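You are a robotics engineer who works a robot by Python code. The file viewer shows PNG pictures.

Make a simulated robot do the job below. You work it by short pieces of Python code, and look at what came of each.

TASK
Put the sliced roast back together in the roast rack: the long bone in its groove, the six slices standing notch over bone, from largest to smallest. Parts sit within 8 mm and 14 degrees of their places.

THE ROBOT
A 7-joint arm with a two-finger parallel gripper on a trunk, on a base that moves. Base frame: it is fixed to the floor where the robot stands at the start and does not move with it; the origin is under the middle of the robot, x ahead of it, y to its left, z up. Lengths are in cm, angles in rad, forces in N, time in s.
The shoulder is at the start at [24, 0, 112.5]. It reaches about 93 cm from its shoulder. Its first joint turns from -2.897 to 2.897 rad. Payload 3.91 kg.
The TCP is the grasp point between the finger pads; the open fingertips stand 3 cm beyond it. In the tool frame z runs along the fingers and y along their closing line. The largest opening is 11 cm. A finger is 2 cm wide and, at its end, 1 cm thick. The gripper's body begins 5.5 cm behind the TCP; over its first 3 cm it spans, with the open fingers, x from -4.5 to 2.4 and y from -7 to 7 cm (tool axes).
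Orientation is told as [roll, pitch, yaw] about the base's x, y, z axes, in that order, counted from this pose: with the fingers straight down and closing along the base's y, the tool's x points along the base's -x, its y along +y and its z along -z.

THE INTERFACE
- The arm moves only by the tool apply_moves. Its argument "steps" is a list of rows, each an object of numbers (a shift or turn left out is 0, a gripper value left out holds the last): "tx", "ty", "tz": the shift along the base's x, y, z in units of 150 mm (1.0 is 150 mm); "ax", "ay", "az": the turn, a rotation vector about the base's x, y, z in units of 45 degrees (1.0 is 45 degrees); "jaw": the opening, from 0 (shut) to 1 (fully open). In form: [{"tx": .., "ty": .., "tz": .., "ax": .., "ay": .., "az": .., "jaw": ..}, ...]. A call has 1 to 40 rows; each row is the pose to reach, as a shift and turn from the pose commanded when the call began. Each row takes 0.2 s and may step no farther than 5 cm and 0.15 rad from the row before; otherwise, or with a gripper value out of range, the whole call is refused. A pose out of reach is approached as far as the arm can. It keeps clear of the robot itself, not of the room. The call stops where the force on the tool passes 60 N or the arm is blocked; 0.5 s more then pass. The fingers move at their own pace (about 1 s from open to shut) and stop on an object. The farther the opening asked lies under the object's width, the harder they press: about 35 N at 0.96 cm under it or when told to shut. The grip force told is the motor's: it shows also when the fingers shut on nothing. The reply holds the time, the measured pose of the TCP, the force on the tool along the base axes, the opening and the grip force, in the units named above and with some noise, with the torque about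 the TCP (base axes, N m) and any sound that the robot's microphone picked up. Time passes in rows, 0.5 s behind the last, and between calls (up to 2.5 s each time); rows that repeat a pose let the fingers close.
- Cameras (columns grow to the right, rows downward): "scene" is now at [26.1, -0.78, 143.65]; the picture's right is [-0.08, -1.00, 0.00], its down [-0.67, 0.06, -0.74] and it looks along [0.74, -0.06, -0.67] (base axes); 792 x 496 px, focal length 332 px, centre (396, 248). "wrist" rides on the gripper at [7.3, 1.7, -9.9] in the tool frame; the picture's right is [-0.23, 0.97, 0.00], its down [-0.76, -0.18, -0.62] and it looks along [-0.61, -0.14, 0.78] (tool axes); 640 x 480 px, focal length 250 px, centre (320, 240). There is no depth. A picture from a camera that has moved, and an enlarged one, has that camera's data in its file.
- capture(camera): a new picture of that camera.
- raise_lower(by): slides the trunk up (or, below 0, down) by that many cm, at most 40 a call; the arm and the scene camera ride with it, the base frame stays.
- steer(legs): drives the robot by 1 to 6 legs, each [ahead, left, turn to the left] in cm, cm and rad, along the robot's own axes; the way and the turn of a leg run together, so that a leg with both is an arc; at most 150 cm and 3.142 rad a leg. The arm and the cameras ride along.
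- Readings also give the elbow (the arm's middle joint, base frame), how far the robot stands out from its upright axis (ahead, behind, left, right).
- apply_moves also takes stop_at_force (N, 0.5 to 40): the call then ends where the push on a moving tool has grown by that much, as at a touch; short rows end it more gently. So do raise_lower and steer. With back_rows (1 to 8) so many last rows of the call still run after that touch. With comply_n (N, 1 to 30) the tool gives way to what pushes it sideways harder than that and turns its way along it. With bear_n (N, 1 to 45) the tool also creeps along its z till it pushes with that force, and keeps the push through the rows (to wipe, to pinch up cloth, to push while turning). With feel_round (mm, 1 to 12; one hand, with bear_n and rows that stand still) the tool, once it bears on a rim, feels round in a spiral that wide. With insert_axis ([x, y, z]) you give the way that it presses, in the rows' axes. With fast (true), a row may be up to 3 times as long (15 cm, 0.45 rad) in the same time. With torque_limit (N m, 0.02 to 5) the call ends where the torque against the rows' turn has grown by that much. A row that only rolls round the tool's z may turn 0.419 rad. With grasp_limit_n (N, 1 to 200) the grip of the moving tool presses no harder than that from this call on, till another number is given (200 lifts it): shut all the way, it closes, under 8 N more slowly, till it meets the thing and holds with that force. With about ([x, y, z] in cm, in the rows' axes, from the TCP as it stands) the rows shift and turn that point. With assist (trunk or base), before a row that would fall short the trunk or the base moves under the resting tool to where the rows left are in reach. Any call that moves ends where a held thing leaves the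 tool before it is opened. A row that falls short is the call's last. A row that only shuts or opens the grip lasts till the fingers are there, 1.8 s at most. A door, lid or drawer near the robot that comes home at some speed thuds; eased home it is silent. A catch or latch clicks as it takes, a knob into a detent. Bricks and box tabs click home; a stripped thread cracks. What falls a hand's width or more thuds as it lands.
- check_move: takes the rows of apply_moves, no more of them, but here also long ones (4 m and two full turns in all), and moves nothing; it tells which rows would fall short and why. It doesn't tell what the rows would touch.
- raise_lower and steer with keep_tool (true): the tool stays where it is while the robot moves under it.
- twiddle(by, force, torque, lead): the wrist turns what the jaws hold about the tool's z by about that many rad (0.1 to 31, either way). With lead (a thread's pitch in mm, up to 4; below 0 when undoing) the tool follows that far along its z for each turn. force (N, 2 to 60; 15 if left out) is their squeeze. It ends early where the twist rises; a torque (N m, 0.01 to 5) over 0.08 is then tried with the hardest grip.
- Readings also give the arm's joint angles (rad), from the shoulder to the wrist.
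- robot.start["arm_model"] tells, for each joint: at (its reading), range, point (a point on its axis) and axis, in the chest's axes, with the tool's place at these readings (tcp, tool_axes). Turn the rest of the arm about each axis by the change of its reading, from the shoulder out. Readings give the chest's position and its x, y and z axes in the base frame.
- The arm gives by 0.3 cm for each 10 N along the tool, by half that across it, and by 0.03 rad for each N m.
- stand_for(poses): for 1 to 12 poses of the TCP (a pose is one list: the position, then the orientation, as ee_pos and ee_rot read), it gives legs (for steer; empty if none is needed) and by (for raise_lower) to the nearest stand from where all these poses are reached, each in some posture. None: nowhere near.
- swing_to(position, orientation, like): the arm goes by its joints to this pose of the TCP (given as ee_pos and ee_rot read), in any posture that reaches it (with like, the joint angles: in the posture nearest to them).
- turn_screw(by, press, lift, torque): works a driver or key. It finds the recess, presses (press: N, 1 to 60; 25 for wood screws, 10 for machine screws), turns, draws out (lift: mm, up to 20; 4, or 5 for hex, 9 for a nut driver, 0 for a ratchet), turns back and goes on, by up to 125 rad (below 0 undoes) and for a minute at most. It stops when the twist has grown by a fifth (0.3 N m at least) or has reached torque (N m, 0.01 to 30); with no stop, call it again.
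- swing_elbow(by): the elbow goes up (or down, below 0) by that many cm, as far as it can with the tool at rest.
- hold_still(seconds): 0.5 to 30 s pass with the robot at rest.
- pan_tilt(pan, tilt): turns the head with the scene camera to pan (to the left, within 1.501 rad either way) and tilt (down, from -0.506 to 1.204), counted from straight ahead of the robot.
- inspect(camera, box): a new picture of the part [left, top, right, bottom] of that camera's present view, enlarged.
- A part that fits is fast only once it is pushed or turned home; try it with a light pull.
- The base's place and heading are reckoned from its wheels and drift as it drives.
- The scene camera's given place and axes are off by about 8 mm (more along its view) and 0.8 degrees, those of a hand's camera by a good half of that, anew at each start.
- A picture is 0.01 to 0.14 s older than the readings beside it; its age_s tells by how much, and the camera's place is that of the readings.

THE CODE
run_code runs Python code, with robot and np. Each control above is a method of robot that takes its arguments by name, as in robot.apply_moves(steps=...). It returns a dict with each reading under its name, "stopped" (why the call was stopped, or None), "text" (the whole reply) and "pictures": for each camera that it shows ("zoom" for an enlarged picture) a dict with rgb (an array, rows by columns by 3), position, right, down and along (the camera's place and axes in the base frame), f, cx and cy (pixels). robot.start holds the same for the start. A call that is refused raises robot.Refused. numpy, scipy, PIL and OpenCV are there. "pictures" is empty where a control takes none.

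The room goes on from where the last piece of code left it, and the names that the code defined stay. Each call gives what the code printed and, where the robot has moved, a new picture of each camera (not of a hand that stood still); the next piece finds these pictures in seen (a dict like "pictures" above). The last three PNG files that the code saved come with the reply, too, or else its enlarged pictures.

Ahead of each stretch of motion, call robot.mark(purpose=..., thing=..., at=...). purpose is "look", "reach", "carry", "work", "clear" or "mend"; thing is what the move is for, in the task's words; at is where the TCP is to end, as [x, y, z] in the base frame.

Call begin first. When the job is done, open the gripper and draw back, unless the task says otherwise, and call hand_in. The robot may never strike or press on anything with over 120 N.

Request:
begin()

```text
The code runs in /workdir/runs/start0.
clock: 0.0
ee_pos: [29.57, -30.06, 118.16]
ee_rot: [0.0, -0.001, 0.0]
wrist_force: [-1.2, 0.0, -0.7]
moment: [-0.01, 0.03, -0.01]
opening: 10.99
gripper_force: 0.0
joint angles: [0.044, 2.093, 0.998, 2.159, -2.318, -1.684, -2.405]
elbow: [54.34, -4.28, 132.4]
trunk travel left (down, up): [-64.0, 4.2]
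robot x, y, heading: [-0.01, -0.02, -0.0]
stands out: [61.9, 34.0, 34.0, 37.1]
chest position: [14.05, -0.11, 112.47]
chest axes: [[1.0, 0.0, 0.0], [0.0, 1.0, 0.0], [0.0, 0.0, 1.0]]
head pan, tilt: [-0.086, 0.735]
at 0 s; pictures: scene, wrist
```

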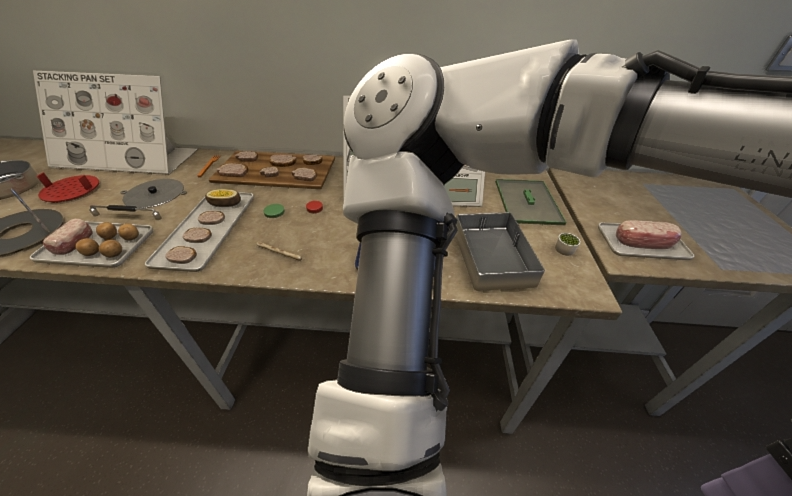

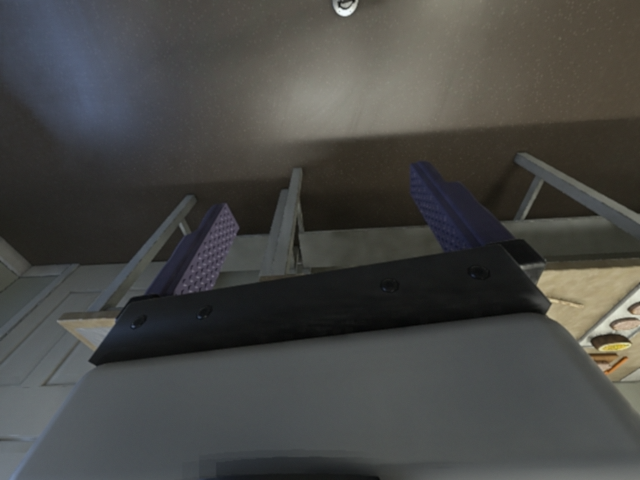

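```python
import numpy as np, json
from PIL import Image
s=robot.start
for k,v in s.items():
    if k!='pictures': print(k, v)
for k,v in s['pictures'].items():
    print(k,{a:b for a,b in v.items() if a!='rgb'})
r=robot.inspect(camera='scene',box=[190,130,350,230])
Image.fromarray(r['pictures']['zoom']['rgb']).save('z1.png')
print({a:b for a,b in r['pictures']['zoom'].items() if a!='rgb'}, r['pictures']['zoom']['rgb'].shape)
r=robot.inspect(camera='scene',box=[230,200,390,300])
Image.fromarray(r['pictures']['zoom']['rgb']).save('z2.png')
r=robot.inspect(camera='scene',box=[400,150,600,300])
Image.fromarray(r['pictures']['zoom']['rgb']).save('z3.png')
```

```text
stopped None
text clock: 0.0
ee_pos: [29.57, -30.06, 118.16]
ee_rot: [0.0, -0.001, 0.0]
wrist_force: [-1.2, 0.0, -0.7]
moment: [-0.01, 0.03, -0.01]
opening: 10.99
gripper_force: 0.0
joint angles: [0.044, 2.093, 0.998, 2.159, -2.318, -1.684, -2.405]
elbow: [54.34, -4.28, 132.4]
trunk travel left (down, up): [-64.0, 4.2]
robot x, y, heading: [-0.01, -0.02, -0.0]
stands out: [61.9, 34.0, 34.0, 37.1]
chest position: [14.05, -0.11, 112.47]
chest axes: [[1.0, 0.0, 0.0], [0.0, 1.0, 0.0], [0.0, 0.0, 1.0]]
head pan, tilt: [-0.086, 0.735]
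clock 0.0
ee_pos [29.57, -30.06, 118.16]
ee_rot [0.0, -0.001, 0.0]
wrist_force [-1.2, 0.0, -0.7]
moment [-0.01, 0.03, -0.01]
opening 10.99
gripper_force 0.0
joint angles [0.044, 2.093, 0.998, 2.159, -2.318, -1.684, -2.405]
elbow [54.34, -4.28, 132.4]
trunk travel left (down, up) [-64.0, 4.2]
robot x, y, heading [-0.01, -0.02, -0.0]
stands out [61.9, 34.0, 34.0, 37.1]
chest position [14.05, -0.11, 112.47]
chest axes [[1.0, 0.0, 0.0], [0.0, 1.0, 0.0], [0.0, 0.0, 1.0]]
head pan, tilt [-0.086, 0.735]
arm_model {'at': [0.04328, 2.09265, 0.99833, 2.15967, -2.31815, -1.68424, -2.40471], 'range': [[-2.86234, 2.86234], [-1.15192, 2.16421], [-2.56563, 2.56563], [0.03491, 2.56563], [-2.86234, 2.86234], [-2.00713, 2.00713], [-3.00197, 3.00197]], 'point': [[10.0, 0.0, 10.0], [10.0, 0.0, 0.0], [19.35, -0.4, 5.38], [40.1, -4.27, 19.6], [33.57, -13.7, 23.29], [15.56, -30.05, 26.07], [15.56, -30.05, 19.07]], 'axis': [[0.0, 0.0, -1.0], [-0.0432, -0.9991, 0.0], [0.8661, -0.0375, 0.4985], [0.3952, -0.5592, -0.7287], [-0.7356, -0.6678, 0.1136], [-0.6722, 0.7404, -0.0001], [-0.0002, -0.0003, -1.0]], 'slides': [False, False, False, False, False, False, False], 'tcp': [15.55, -30.05, 5.57], 'tool_axes': [[-1.0, -0.0004, 0.0002], [-0.0004, 1.0, -0.0003], [-0.0002, -0.0003, -1.0]]}
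scene {'position': array([ 26.1 ,  -0.78, 143.65]), 'right': array([-0.0849, -0.9964,  0.    ]), 'down': array([-0.6676,  0.0569, -0.7423]), 'along': array([ 0.7397, -0.063 , -0.67  ]), 'f': 331.7, 'cx': 396.0, 'cy': 248.0, 'age_s': 0.032}
wrist {'position': array([ 22.22, -28.3 , 127.82]), 'right': array([ 0.2263,  0.974 , -0.0014]), 'down': array([ 0.7626, -0.1763,  0.6224]), 'along': array([ 0.6061, -0.1418, -0.7827]), 'f': 250.0, 'cx': 320.0, 'cy': 240.0, 'age_s': 0.036}
{'position': array([ 26.1 ,  -0.78, 143.65]), 'right': array([-0.0849, -0.9964,  0.    ]), 'down': array([-0.6676,  0.0569, -0.7423]), 'along': array([ 0.7397, -0.063 , -0.67  ]), 'f': 1641.9, 'cx': 1019.7, 'cy': 584.6, 'age_s': 0.032} (496, 792, 3)
at 0 s; pictures: z1.png, z2.png, z3.png
```

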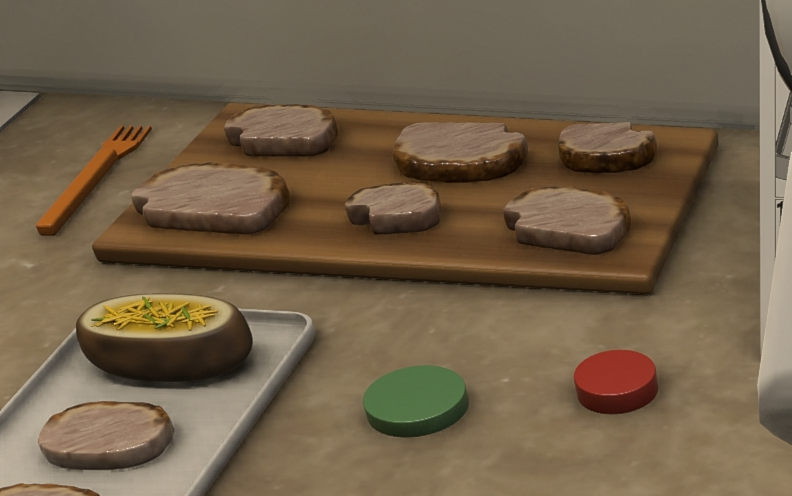

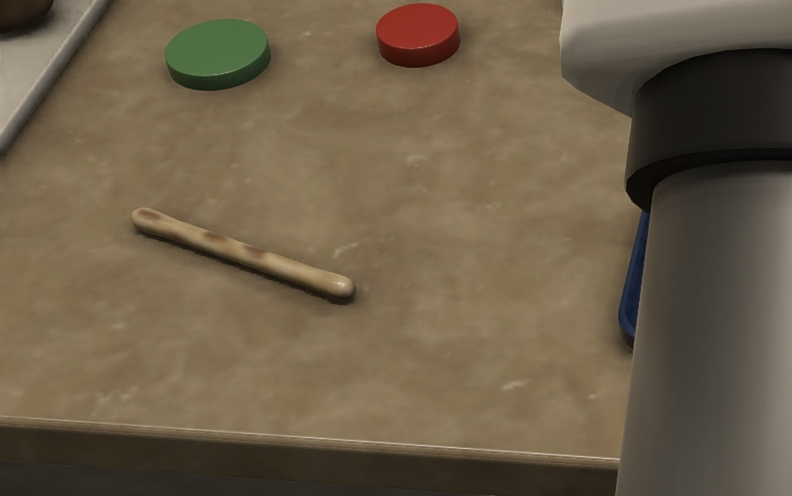

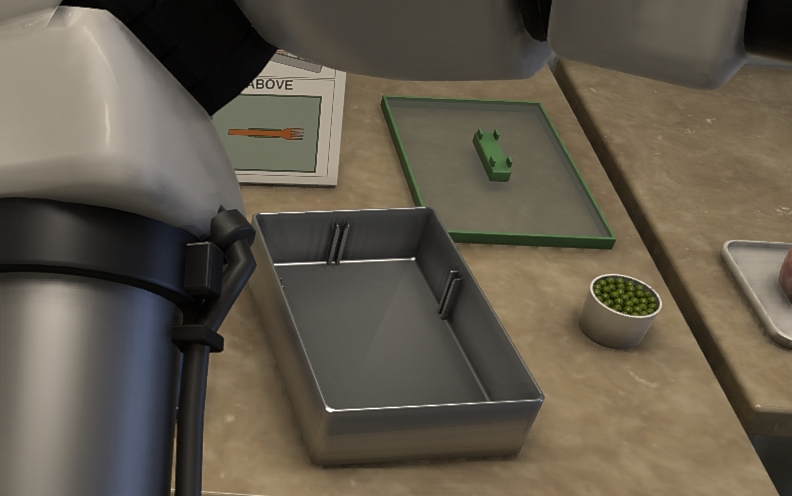

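```python
from scipy.spatial.transform import Rotation as Rot
import cv2
def ray(p,u,v):
    d=np.array(p['along'])+(u-p['cx'])/p['f']*np.array(p['right'])+(v-p['cy'])/p['f']*np.array(p['down'])
    return np.array(p['position']),d/np.linalg.norm(d)
def onz(p,u,v,z):
    o,d=ray(p,u,v); return o+d*(z-o[2])/d[2]
def proj(p,X):
    X=np.atleast_2d(X)-np.array(p['position'])
    a=X@np.array(p['along'])
    return np.c_[p['cx']+p['f']*(X@np.array(p['right']))/a,p['cy']+p['f']*(X@np.array(p['down']))/a]
def tri(obs):
    A=np.zeros((3,3));b=np.zeros(3)
    for p,u,v in obs:
        o,d=ray(p,u,v);M=np.eye(3)-np.outer(d,d);A+=M;b+=M@o
    X=np.linalg.solve(A,b)
    return X,[np.linalg.norm(np.cross(X-ray(p,u,v)[0],ray(p,u,v)[1])) for p,u,v in obs]
np.set_printoptions(precision=2,suppress=True,linewidth=160)
S0=s['pictures']['scene'];W0=s['pictures']['wrist']
print('feet',onz(S0,226,409,0),onz(S0,508,433,0),onz(S0,655,416,0))
print('feet wrist',onz(W0,522,156,0),onz(W0,297,170,0),onz(W0,190,197,0))
print('bone',tri([(S0,279,250),(W0,566,303)]))
print('avocado',tri([(S0,223,194),(W0,612,345)]))
for z in (70,75,80,85,90):
    print(z,'bone',onz(S0,258,243,z),onz(S0,300,258,z),'edge',onz(S0,230,284,z),onz(S0,620,312,z),'board',onz(S0,209,180,z),onz(S0,322,186,z),onz(S0,335,156,z))
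Image.fromarray(W0['rgb']).resize((1280,960),Image.BICUBIC).save('w.png')
r=robot.inspect(camera='wrist',box=[520,250,640,390])
Image.fromarray(r['pictures']['zoom']['rgb']).save('z1.png')
r=robot.inspect(camera='scene',box=[20,60,200,180])
Image.fromarray(r['pictures']['zoom']['rgb']).save('z2.png')
```

```text
feet [90.12 65.49  0.  ] [ 70.98 -49.51   0.  ] [  72.15 -112.33    0.  ]
feet wrist [90.79 62.38 -0.  ] [ 71.88 -52.62   0.  ] [  73.58 -117.15   -0.  ]
bone (array([92.12, 24.31, 85.15]), [np.float64(0.27625665173701114), np.float64(0.27625665173703107)])
avocado (array([119.34,  46.37,  85.7 ]), [np.float64(0.5686562671924575), np.float64(0.5686562671924702)])
70 bone [113.87  38.42  70.  ] [105.26  23.38  70.  ] edge [95.74 42.57 70.  ] [ 76.23 -66.43  70.  ] board [157.58  68.5   70.  ] [148.57  19.83  70.  ] [175.34  15.8   70.  ]
75 bone [107.91  35.76  75.  ] [99.88 21.74 75.  ] edge [91.02 39.63 75.  ] [ 72.83 -61.97  75.  ] board [148.65  63.79  75.  ] [140.26  18.43  75.  ] [165.21  14.67  75.  ]
80 bone [101.95  33.1   80.  ] [94.51 20.1  80.  ] edge [86.29 36.69 80.  ] [ 69.43 -57.52  80.  ] board [139.73  59.09  80.  ] [131.94  17.03  80.  ] [155.08  13.55  80.  ]
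85 bone [95.99 30.44 85.  ] [89.14 18.46 85.  ] edge [81.56 33.74 85.  ] [ 66.02 -53.06  85.  ] board [130.8   54.39  85.  ] [123.63  15.63  85.  ] [144.95  12.42  85.  ]
90 bone [90.03 27.78 90.  ] [83.76 16.82 90.  ] edge [76.83 30.8  90.  ] [ 62.62 -48.6   90.  ] board [121.88  49.68  90.  ] [115.32  14.23  90.  ] [134.82  11.29  90.  ]
at 0 s; pictures: w.png, z1.png, z2.png
```

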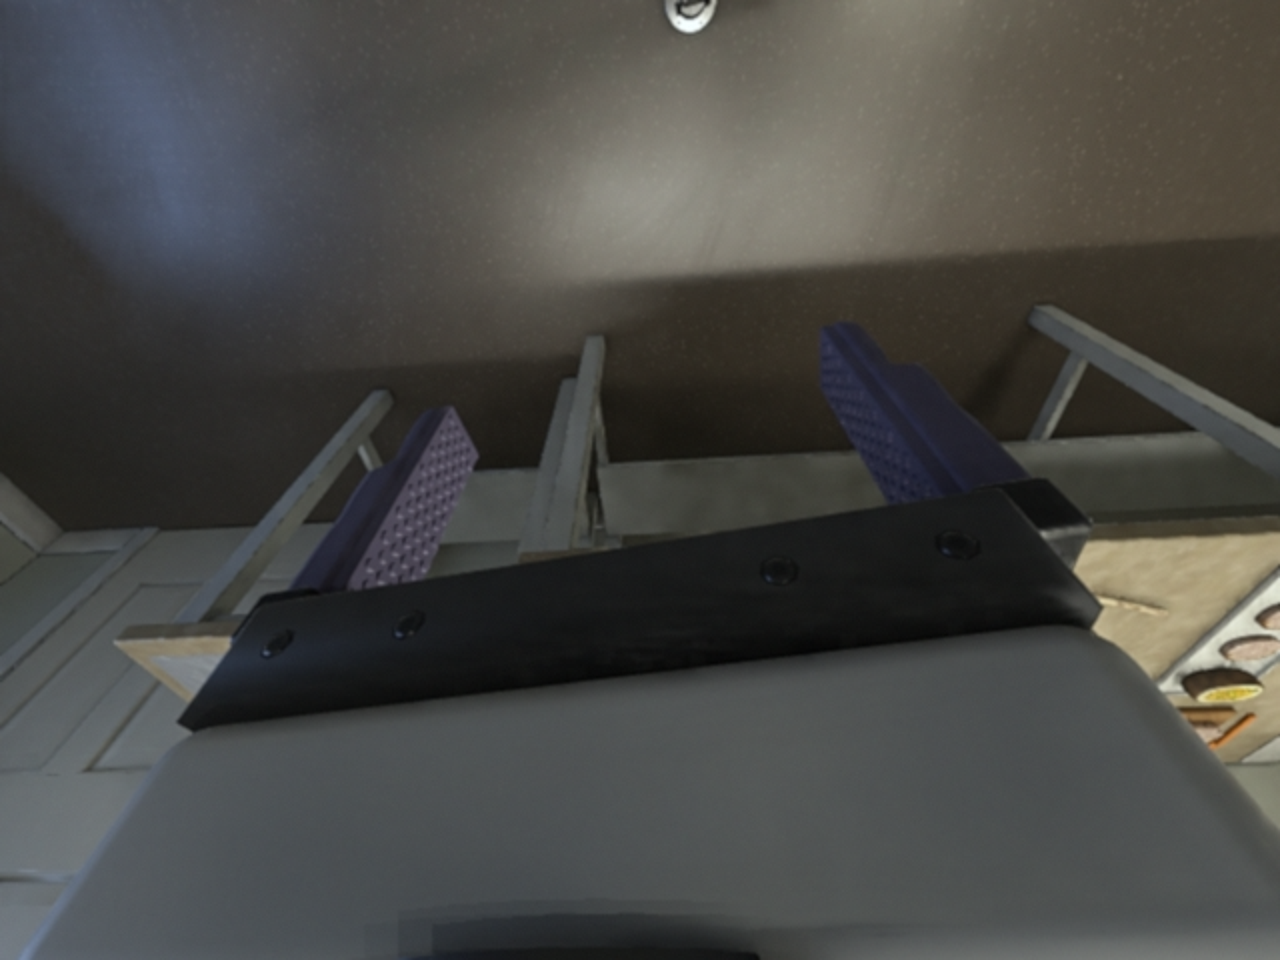

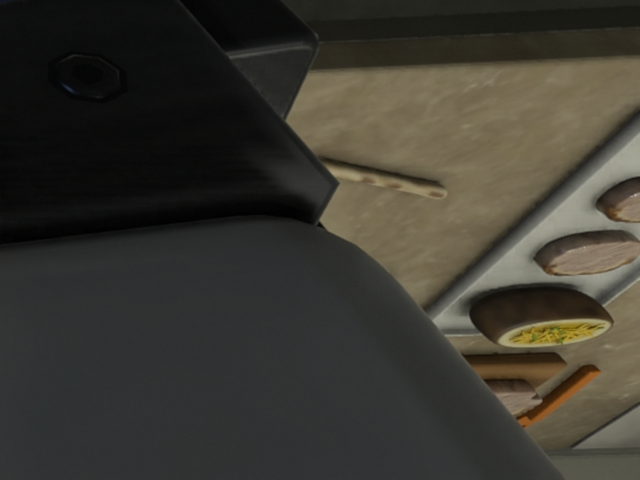

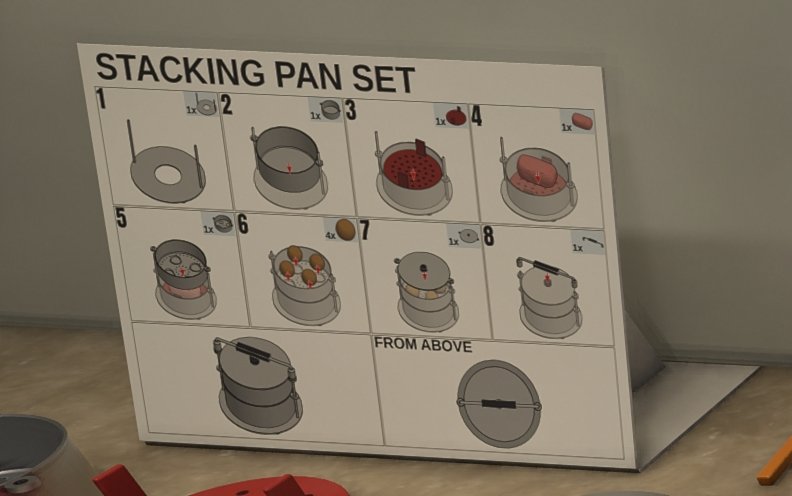

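```python
from scipy.optimize import least_squares
AM=s['arm_model']
Q0=np.array(AM['at']);PT=np.array(AM['point']);AX=np.array(AM['axis']);AX/=np.linalg.norm(AX,axis=1)[:,None]
RNG=np.array(AM['range']);TCP0=np.array(AM['tcp']);TA0=np.array(AM['tool_axes']).T
U_,_,V_=np.linalg.svd(TA0);TA0=U_@V_
def rotm(a,t):
    K=np.array([[0,-a[2],a[1]],[a[2],0,-a[0]],[-a[1],a[0],0]]);return np.eye(3)+np.sin(t)*K+(1-np.cos(t))*K@K
def fk(q,chest=np.zeros(3),Rc=np.eye(3)):
    R=Rc.copy();t=np.array(chest,float);pts=[];axs=[]
    for i in range(7):
        pts.append(R@PT[i]+t);axs.append(R@AX[i])
        Ri=rotm(AX[i],q[i]-Q0[i]);t=t+R@(PT[i]-Ri@PT[i]);R=R@Ri
    return R@TCP0+t,R@TA0,np.array(pts),np.array(axs)
RD=np.diag([-1.,1,-1])
def rpy2R(r): return Rot.from_euler('xyz',r).as_matrix()@RD
def R2rpy(R): return Rot.from_matrix(R@RD.T).as_euler('xyz')
def Rz(t): return rotm(np.array([0,0,1.]),t)
def ik(p,R,q0,chest,Rc=np.eye(3),it=100,w0=0.0):
    q=np.array(q0,float)
    for k in range(it):
        t,Rq,pts,axs=fk(q,chest,Rc)
        e=np.r_[(p-t)/30,Rot.from_matrix(R@Rq.T).as_rotvec()]
        if np.linalg.norm(e)<1e-4: break
        J=np.vstack([np.cross(axs,t-pts).T/30,axs.T])
        act=np.ones(7)
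        for _ in range(3):
            Ja=J*act
            dq=Ja.T@np.linalg.solve(Ja@Ja.T+1e-3*np.eye(6),e)
            bad=((q>=RNG[:,1]-1e-6)&(dq>0))|((q<=RNG[:,0]+1e-6)&(dq<0))
            if not bad.any():break
            act[bad]=0
        m=np.abs(dq).max()
        if m>0.4:dq*=0.4/m
        q=np.clip(q+dq,RNG[:,0],RNG[:,1])
    return q,np.linalg.norm(e)
t,R,pts,axs=fk(np.zeros(7));print(t,R,pts,axs,sep='\n')
ch=np.array(s['chest position'])
rs=np.random.RandomState(0)
sol=[]
for k in range(60):
    q,e=ik(np.array([62,22,108.]),rpy2R([0,0,-0.5]),rs.uniform(RNG[:,0],RNG[:,1]),ch)
    if e<1e-3: sol.append(np.r_[q,fk(q,ch)[2][3]])
sol=np.array(sol);print(sol[np.argsort(sol[:,2])])
```

```text
[  9.99  -0.   -92.5 ]
[[-1. -0. -0.]
 [-0.  1.  0.]
 [ 0.  0. -1.]]
[[ 10.     0.    10.  ]
 [ 10.     0.     0.  ]
 [ 10.     0.   -10.79]
 [ 13.53   0.   -36.  ]
 [ 10.    -0.   -47.52]
 [ 10.    -0.   -72.  ]
 [  9.99  -0.   -79.  ]]
[[ 0.  0. -1.]
 [ 0. -1.  0.]
 [ 0. -0. -1.]
 [-0. -1.  0.]
 [ 0.  0. -1.]
 [-0. -1. -0.]
 [-0.  0. -1.]]
[[  0.54   2.16  -1.53   1.93  -1.     1.4   -1.28  51.48 -12.38 132.6 ]
 [  0.54   2.15  -1.53   1.93  -1.01   1.41  -1.28  51.61 -12.44 132.39]
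 [  0.5    1.89  -1.36   1.93   1.95  -1.64   1.98  55.46 -13.37 124.57]
 [  0.5    1.88  -1.36   1.93  -1.2    1.65  -1.16  55.57 -13.36 124.28]
 [  0.48   1.8   -1.3    1.93  -1.26   1.74  -1.13  56.57 -13.09 121.53]
 [  0.4    1.58  -1.14   1.93   1.73  -1.97   2.07  58.5  -11.01 114.1 ]
 [  0.38   1.54  -1.12   1.93   1.71  -2.01   2.08  58.71 -10.46 112.86]
 [  0.38   1.54  -1.12   1.93  -1.43   2.01  -1.06  58.71 -10.46 112.84]
 [ -1.43   1.54   1.12   1.93  -1.71  -2.01  -0.02  32.15  35.14 112.87]
 [ -1.44   1.55   1.12   1.93  -1.71  -2.    -0.02  32.04  35.16 113.09]
 [ -1.46   1.59   1.16   1.93  -1.75  -1.95  -0.01  31.35  35.25 114.61]
 [ -1.46   1.6    1.16   1.93  -1.75  -1.94  -0.01  31.23  35.26 114.87]
 [ -1.52   1.75   1.27   1.93  -1.85  -1.79   0.03  29.33  34.9  119.88]
 [ -1.53   1.78   1.29   1.93  -1.87  -1.75   0.04  29.    34.71 120.93]
 [ -1.58   2.05   1.46   1.93   1.09   1.5   -3.    27.18  31.76 129.28]
 [ -1.58   2.06   1.46   1.93   1.08   1.49  -3.    27.14  31.57 129.65]
 [ -1.58   2.06   1.47   1.93   1.08   1.49  -3.    27.13  31.55 129.68]
 [ -1.58   2.06   1.47   1.93   1.08   1.49  -3.    27.13  31.54 129.7 ]]
at 0 s; pictures: none, as the robot has not moved
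```

```python
from scipy.spatial.transform import Slerp
from scipy.interpolate import CubicSpline, PchipInterpolator
ST={'r':s}
def cur():
    r=ST['r'];return np.array(r['ee_pos'],float),rpy2R(r['ee_rot'])
def show(r):
    print({k:r.get(k) for k in ('stopped','clock','ee_pos','ee_rot','wrist_force','moment','opening','gripper_force','joint angles','elbow','robot x, y, heading','chest position')})
def upd(r):
    ST['r']=r;show(r);return r
def torows(poses,jaws=None,base=None):
    p0,R0=base if base is not None else cur();rows=[]
    for i,(p,R) in enumerate(poses):
        d=(np.array(p)-p0)/15;a=Rot.from_matrix(R@R0.T).as_rotvec()/(np.pi/4)
        row=dict(tx=float(d[0]),ty=float(d[1]),tz=float(d[2]),ax=float(a[0]),ay=float(a[1]),az=float(a[2]))
        if jaws is not None and jaws[i] is not None: row['jaw']=float(np.clip(jaws[i],0,1))
        rows.append(row)
    return rows
def path(wps,ds=4.0,da=0.13,start=None,ease=True,smooth=True):
    """smooth path through waypoints [(p,R),..] from the present pose"""
    W=[start if start is not None else cur()]+[(np.array(p,float),R) for p,R in wps]
    P=np.array([w[0] for w in W]);Rs=Rot.from_matrix(np.array([w[1] for w in W]))
    seg=[max(np.linalg.norm(P[i+1]-P[i])/ds,(Rs[i+1]*Rs[i].inv()).magnitude()/da,1e-3) for i in range(len(W)-1)]
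    T=np.r_[0,np.cumsum(seg)]
    tt=np.linspace(0,T[-1],600)
    PP=PchipInterpolator(T,P)(tt) if smooth and len(W)>2 else np.array([np.interp(tt,T,P[:,k]) for k in range(3)]).T
    RR=Slerp(T,Rs)(np.clip(tt,0,T[-1]))
    dl=np.maximum(np.linalg.norm(np.diff(PP,axis=0),axis=1)/ds,(RR[1:]*RR[:-1].inv()).magnitude()/da)
    L=np.r_[0,np.cumsum(dl)]
    n=int(np.ceil(L[-1]+(1.0 if ease else 0)));n=max(n,1)
    w=np.ones(n)
    if ease and n>2: w[0]=0.55;w[-1]=0.45
    c=np.cumsum(w)/w.sum()*L[-1]
    ts=np.interp(c,L,tt)
    out=[]
    for t in ts:
        out.append((np.array([np.interp(t,tt,PP[:,k]) for k in range(3)]),Slerp(T,Rs)(min(t,T[-1])).as_matrix()))
    return out
ps=path([([50,-19,116],rpy2R([0,0,0.2])),([59,2,112],rpy2R([0,0,0.55])),([55,23,108],rpy2R([0,0,0.9]))],ds=4.5)
print(len(ps))
r=robot.check_move(steps=torows(ps));print(r['text'])
```

```text
17
every row is in reach
at 0 s; pictures: scene, wrist
```

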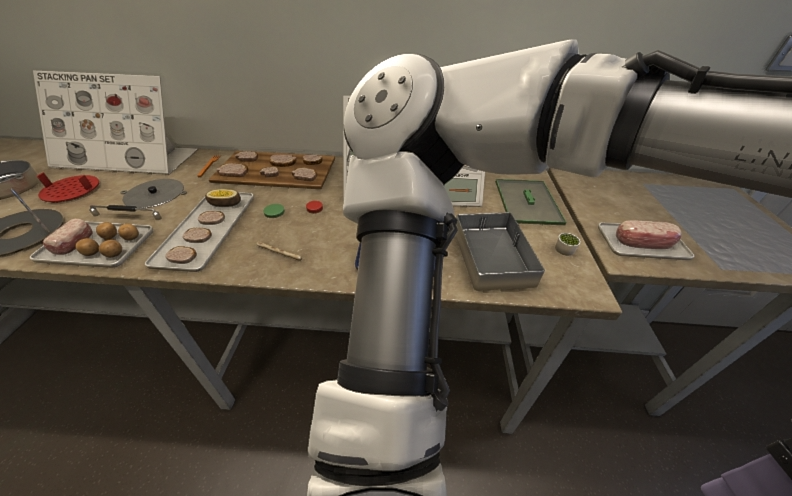

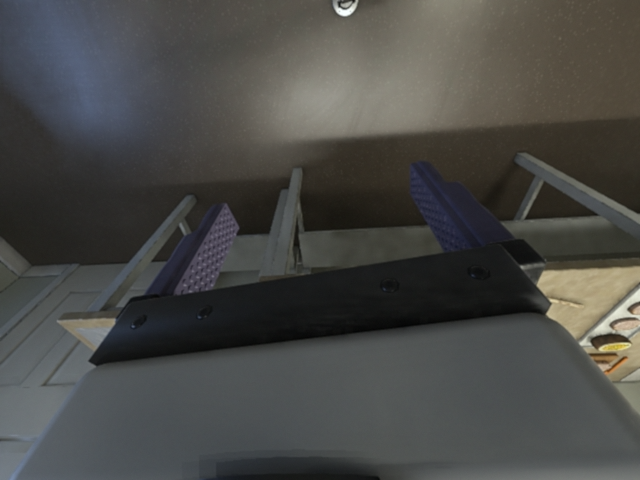

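```python
robot.mark(purpose='reach',thing='long bone',at=[55,23,108])
r=upd(robot.apply_moves(steps=torows(ps,jaws=list(np.linspace(1,0.45,len(ps))))))
```

```text
{'stopped': None, 'clock': 4.0, 'ee_pos': [55.04, 23.21, 107.84], 'ee_rot': [-0.001, 0.001, 0.896], 'wrist_force': [0.9, -0.1, 0.2], 'moment': [-0.02, 0.01, 0.01], 'opening': 5.01, 'gripper_force': 0.1, 'joint angles': [-1.737, 1.789, 1.241, 2.1, -1.932, -1.733, -1.326], 'elbow': [21.41, 35.28, 121.18], 'robot x, y, heading': [-0.01, -0.02, -0.0], 'chest position': [13.98, -0.06, 112.36]}
at 4 s; pictures: scene, wrist
```

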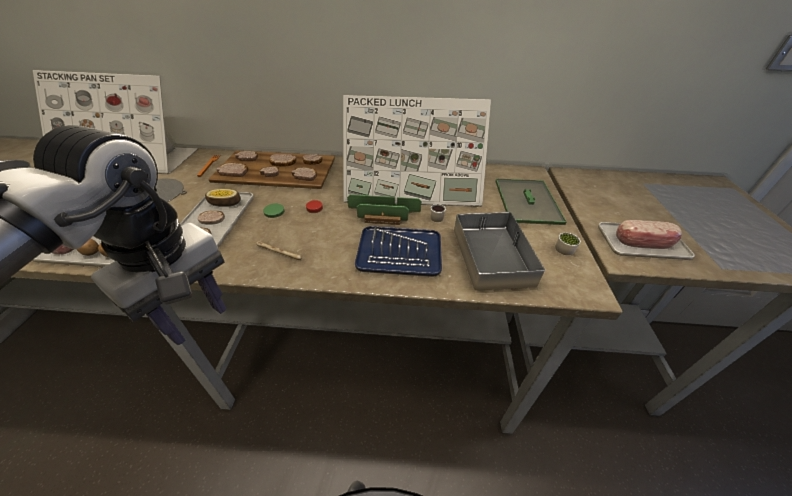

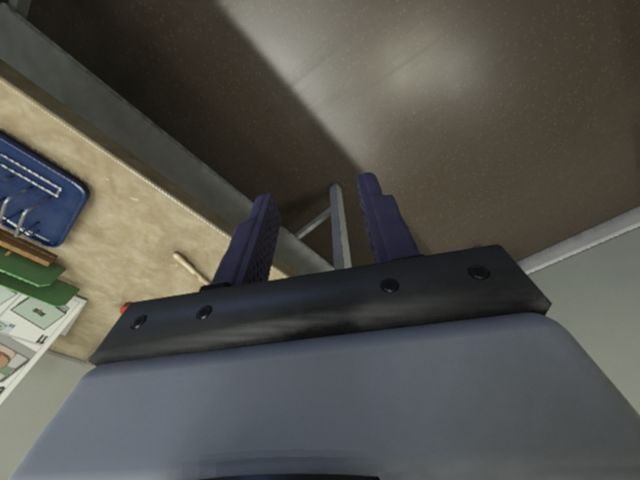

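```python
S1=seen['scene'];W1=seen['wrist']
def zoom(cam,box,name=None,scale=1.0):
    p=robot.inspect(camera=cam,box=[float(b) for b in box])['pictures']['zoom']
    if name:
        im=Image.fromarray(p['rgb'])
        if scale!=1: im=im.resize((int(im.width*scale),int(im.height*scale)),Image.BICUBIC)
        im.save(name)
    return p
Z1r=zoom('scene',[340,205,460,280],'z1.png',2)
Z1w=zoom('wrist',[0,120,150,270],'z2.png',2)
Z1b=zoom('scene',[208,130,338,200],'z3.png',2)
print(Z1r['rgb'].shape,Z1w['rgb'].shape,Z1b['rgb'].shape)
```

```text
(496, 792, 3) (480, 640, 3) (496, 792, 3)
at 4 s; pictures: z1.png, z2.png, z3.png
```

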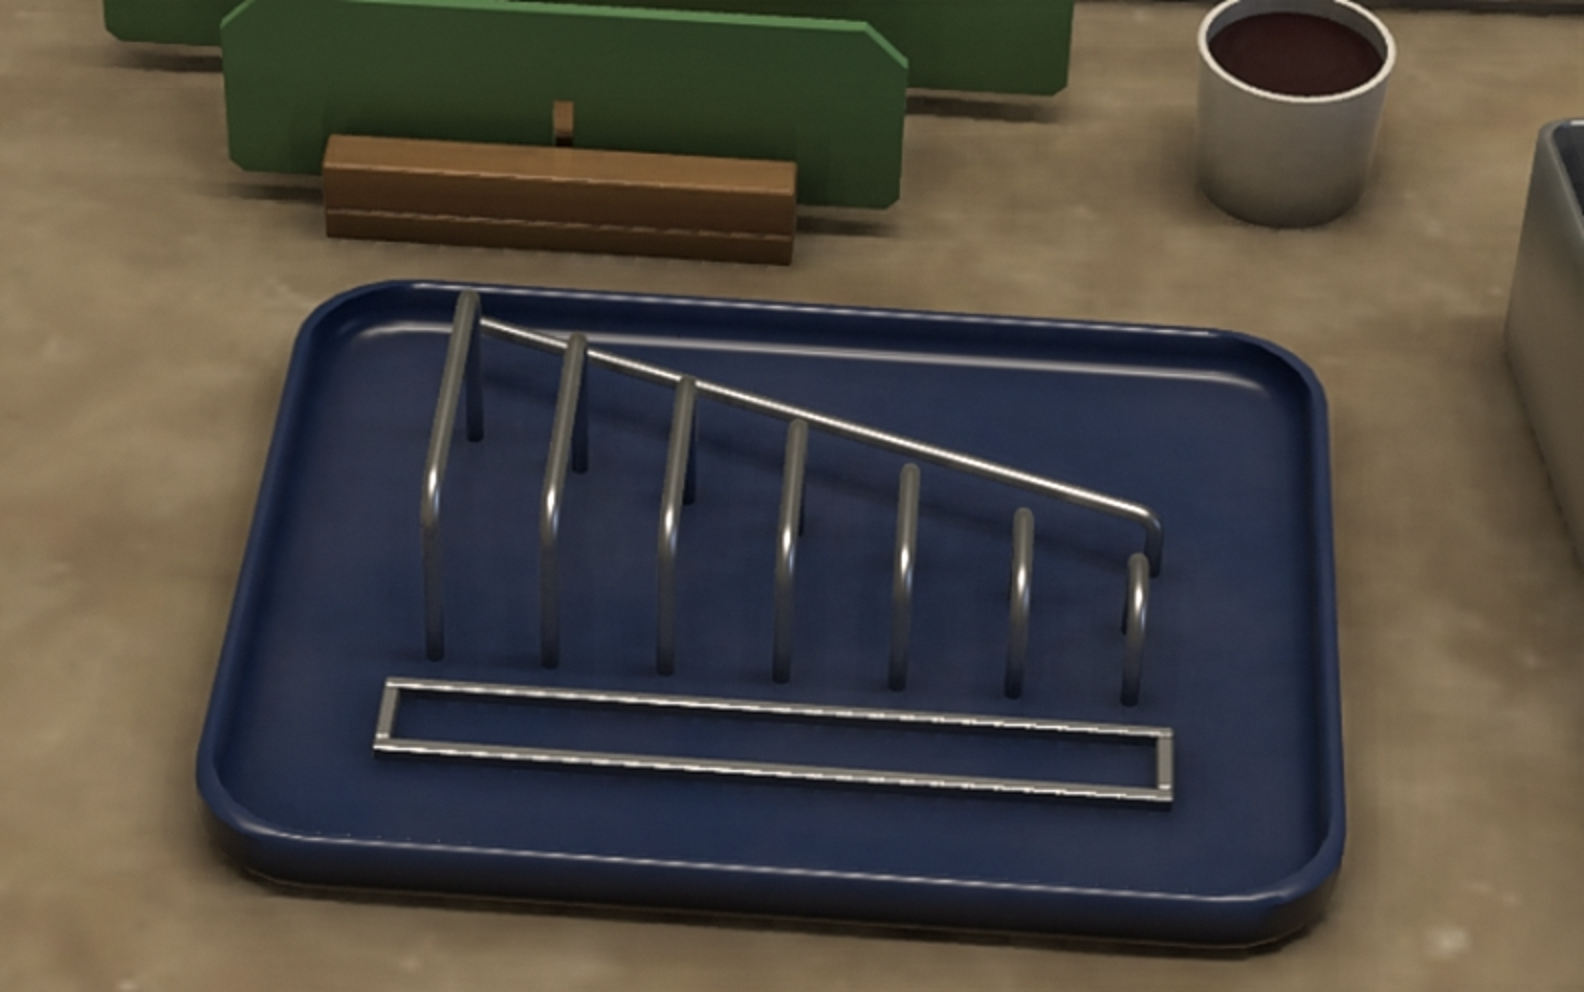

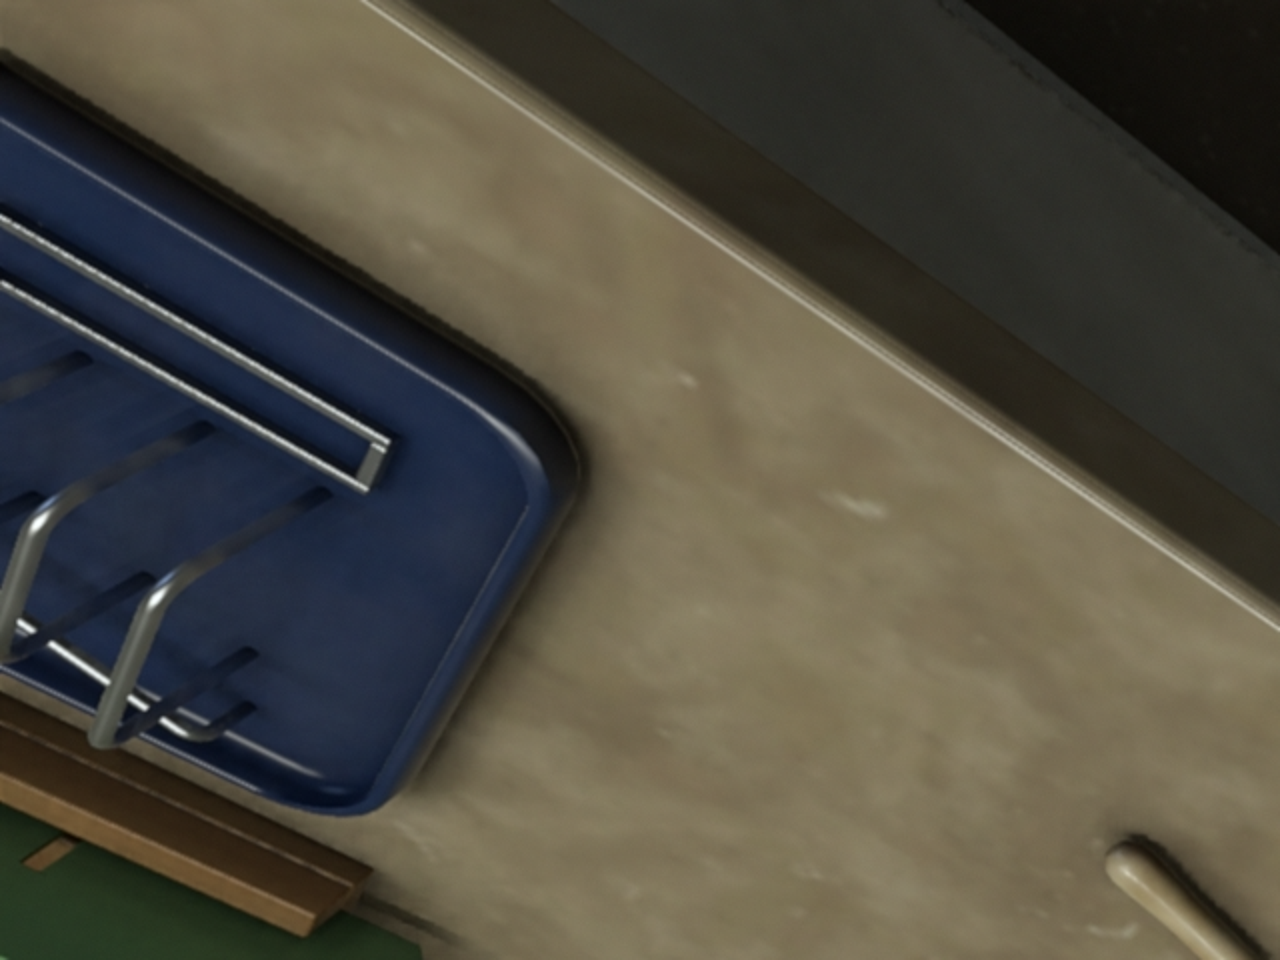

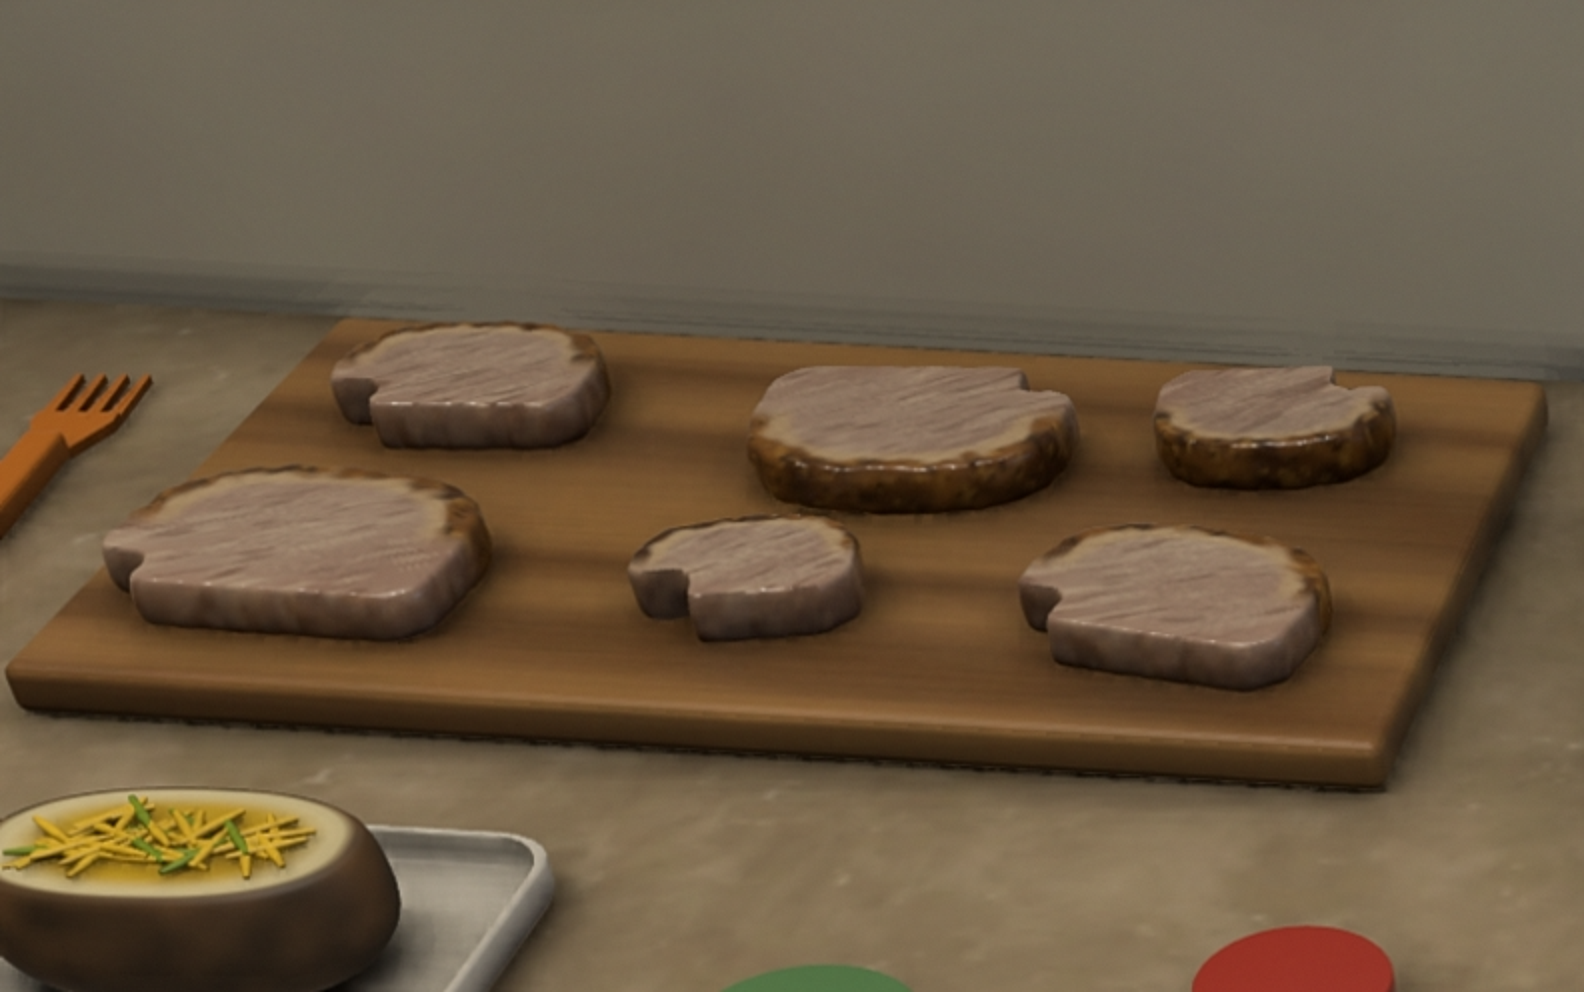

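```python
def T2(a,b): 
    X,e=tri([(Z1r,a[0]/2,a[1]/2),(Z1w,b[0]/2,b[1]/2)]);return X,np.round(e,2)
print('groove FL',T2((376,742),(392,440)))
print('groove BL',T2((388,680),(368,490)))
print('h0 front foot',T2((434,655),(325,495)))
print('h1 front foot',T2((549,663),(205,430)))
print('h2 front foot',T2((665,671),(85,358)))
print('h0 back foot',T2((475,437),(250,655)))
print('h0 top front',T2((430,490),(155,597)))
print('h0 top back',T2((468,300),(103,738)))
print('wood FL bottom',T2((327,237),(372,872)))
for nm,pts in dict(groove=[(376,742),(388,680),(1171,730),(1171,797)],feet=[(434,655),(549,663),(665,671),(781,679),(897,686),(1013,694),(1129,701)],bfeet=[(475,437),(580,469),(688,500),(1127,632),(1155,572)]).items():
    print(nm,[onz(Z1r,u/2,v/2,85) for u,v in pts])
zs=88
for nm,pts in dict(FL=[(104,548),(487,545),(132,582),(390,595)],BM=[(750,425),(1075,410),(1022,370),(805,368)],BL=[(332,378),(603,362),(372,400),(540,403)],FR=[(1020,585),(1325,595),(1050,617),(1250,645)],BR=[(1156,410),(1390,395),(1332,368),(1195,372)],FM=[(630,568),(858,555),(690,595),(800,592)]).items():
    P=np.array([onz(Z1b,u/2,v/2,zs) for u,v in pts]);print(nm,P[:,:2].ravel(),np.linalg.norm(P[0]-P[1]).round(1),np.degrees(np.arctan2(*(P[2]-P[3])[[1,0]])).round(0))
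```

```text
groove FL (array([82.63,  0.9 , 88.02]), array([0.45, 0.45]))
groove BL (array([84.3 ,  0.64, 88.  ]), array([0.42, 0.42]))
h0 front foot (array([85.27, -0.22, 87.72]), array([0.37, 0.37]))
h1 front foot (array([84.97, -2.33, 87.68]), array([0.33, 0.33]))
h2 front foot (array([84.75, -4.46, 87.5 ]), array([0.34, 0.34]))
h0 back foot (array([91.52, -1.27, 87.6 ]), array([0.41, 0.41]))
h0 top front (array([85.69, -0.36, 91.39]), array([0.38, 0.38]))
h0 top back (array([91.31, -1.31, 91.12]), array([0.48, 0.48]))
wood FL bottom (array([98.5 ,  1.48, 87.26]), array([0.5, 0.5]))
groove [array([86.38,  1.04, 85.  ]), array([88.08,  0.77, 85.  ]), array([ 85.41, -14.15,  85.  ]), array([ 83.62, -13.86,  85.  ])]
feet [array([88.72, -0.14, 85.  ]), array([88.3 , -2.37, 85.  ]), array([87.88, -4.6 , 85.  ]), array([87.46, -6.83, 85.  ]), array([87.08, -9.05, 85.  ]), array([ 86.66, -11.26,  85.  ]), array([ 86.28, -13.47,  85.  ])]
bfeet [array([95.22, -1.2 , 85.  ]), array([94.03, -3.31, 85.  ]), array([92.88, -5.43, 85.  ]), array([ 88.22, -13.72,  85.  ]), array([ 89.91, -14.54,  85.  ])]
FL [132.29  51.24 131.55  40.66 130.27  49.88 128.94  42.62] 10.6 80.0
BM [138.17  34.76 138.31  25.44 141.03  27.37 141.71  33.83] 9.3 -96.0
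BL [142.25  47.72 142.63  39.92 140.71  46.16 140.1   41.18] 7.8 83.0
FR [128.03  25.54 126.76  17.14 126.2   24.47 124.23  18.9 ] 8.5 71.0
BR [138.11  23.07 138.48  16.31 140.38  18.17 140.46  22.21] 6.8 -91.0
FM [129.9   36.41 130.1   30.26 128.24  34.45 128.15  31.48] 6.2 88.0
at 4 s; pictures: none, as the robot has not moved
```

```python
zt=87.0
a=onz(S1,230,284,zt);b=onz(S1,620,312,zt);hd=np.arctan2(*(a-b)[[1,0]])-np.pi/2;print('heading',hd)
RT=Rz(hd)
def uv(X): return np.array(X)@RT
print('edge',uv(a),uv(b))
print('board corners',[uv(onz(Z1b,u/2,v/2,zt+1.5)) for u,v in [(8,668),(1382,745),(1543,385),(340,320)]])
print('wall',[uv(onz(Z1b,u/2,v/2,zt)) for u,v in [(0,297),(1580,380)]])
for nm,pt in dict(FL=(300,535),BM=(912,412),BL=(470,365),FR=(1175,585),BR=(1272,402),FM=(748,557)).items():
    print(nm,uv(onz(Z1b,pt[0]/2,pt[1]/2,zt+3)))
print('rack',[uv(onz(Z1r,u/2,v/2,zt+.4)) for u,v in [(434,655),(1129,701),(475,437),(376,742),(1171,797)]])
print('leg',uv(onz(S1,508,433,0)),uv(onz(S1,226,409,0)))
for z in (20,30,40,50,60): print(z,uv(onz(S1,510,342,z)),uv(onz(S1,400,333,z)))
Za=zoom('scene',[430,195,570,300],'z1.png',1.5)
Zb=zoom('scene',[20,115,260,355],'z2.png',2)
Zc=zoom('scene',[300,280,700,496],'z3.png',1.5)
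```

```text
heading -0.17719807013663624
edge [72.58 46.   87.  ] [ 72.58 -38.99  87.  ]
board corners [array([113.94,  72.49,  88.5 ]), array([113.51,  35.38,  88.5 ]), array([133.5 ,  35.82,  88.5 ]), array([134.32,  72.89,  88.5 ])]
wall [array([137.84,  86.07,  87.  ]), array([136.86,  35.66,  87.  ])]
FL [118.92  66.32  90.  ]
BM [127.31  52.33  90.  ]
BL [128.95  65.99  90.  ]
FR [118.45  42.04  90.  ]
BR [128.84  42.37  90.  ]
FM [118.87  53.85  90.  ]
rack [array([84.83, 15.02, 87.4 ]), array([84.78,  2.03, 87.4 ]), array([91.15, 15.12, 87.4 ]), array([82.42, 15.74, 87.4 ]), array([82.34,  1.21, 87.4 ])]
leg [ 78.55 -36.19   0.  ] [77.12 80.28  0.  ]
20 [107.46 -37.05  20.  ] [107.59   9.65  20.  ]
30 [100.85 -33.74  30.  ] [100.97   9.18  30.  ]
40 [ 94.24 -30.43  40.  ] [94.35  8.71 40.  ]
50 [ 87.64 -27.12  50.  ] [87.73  8.24 50.  ]
60 [ 81.03 -23.81  60.  ] [81.12  7.76 60.  ]
at 4 s; pictures: z1.png, z2.png, z3.png
```

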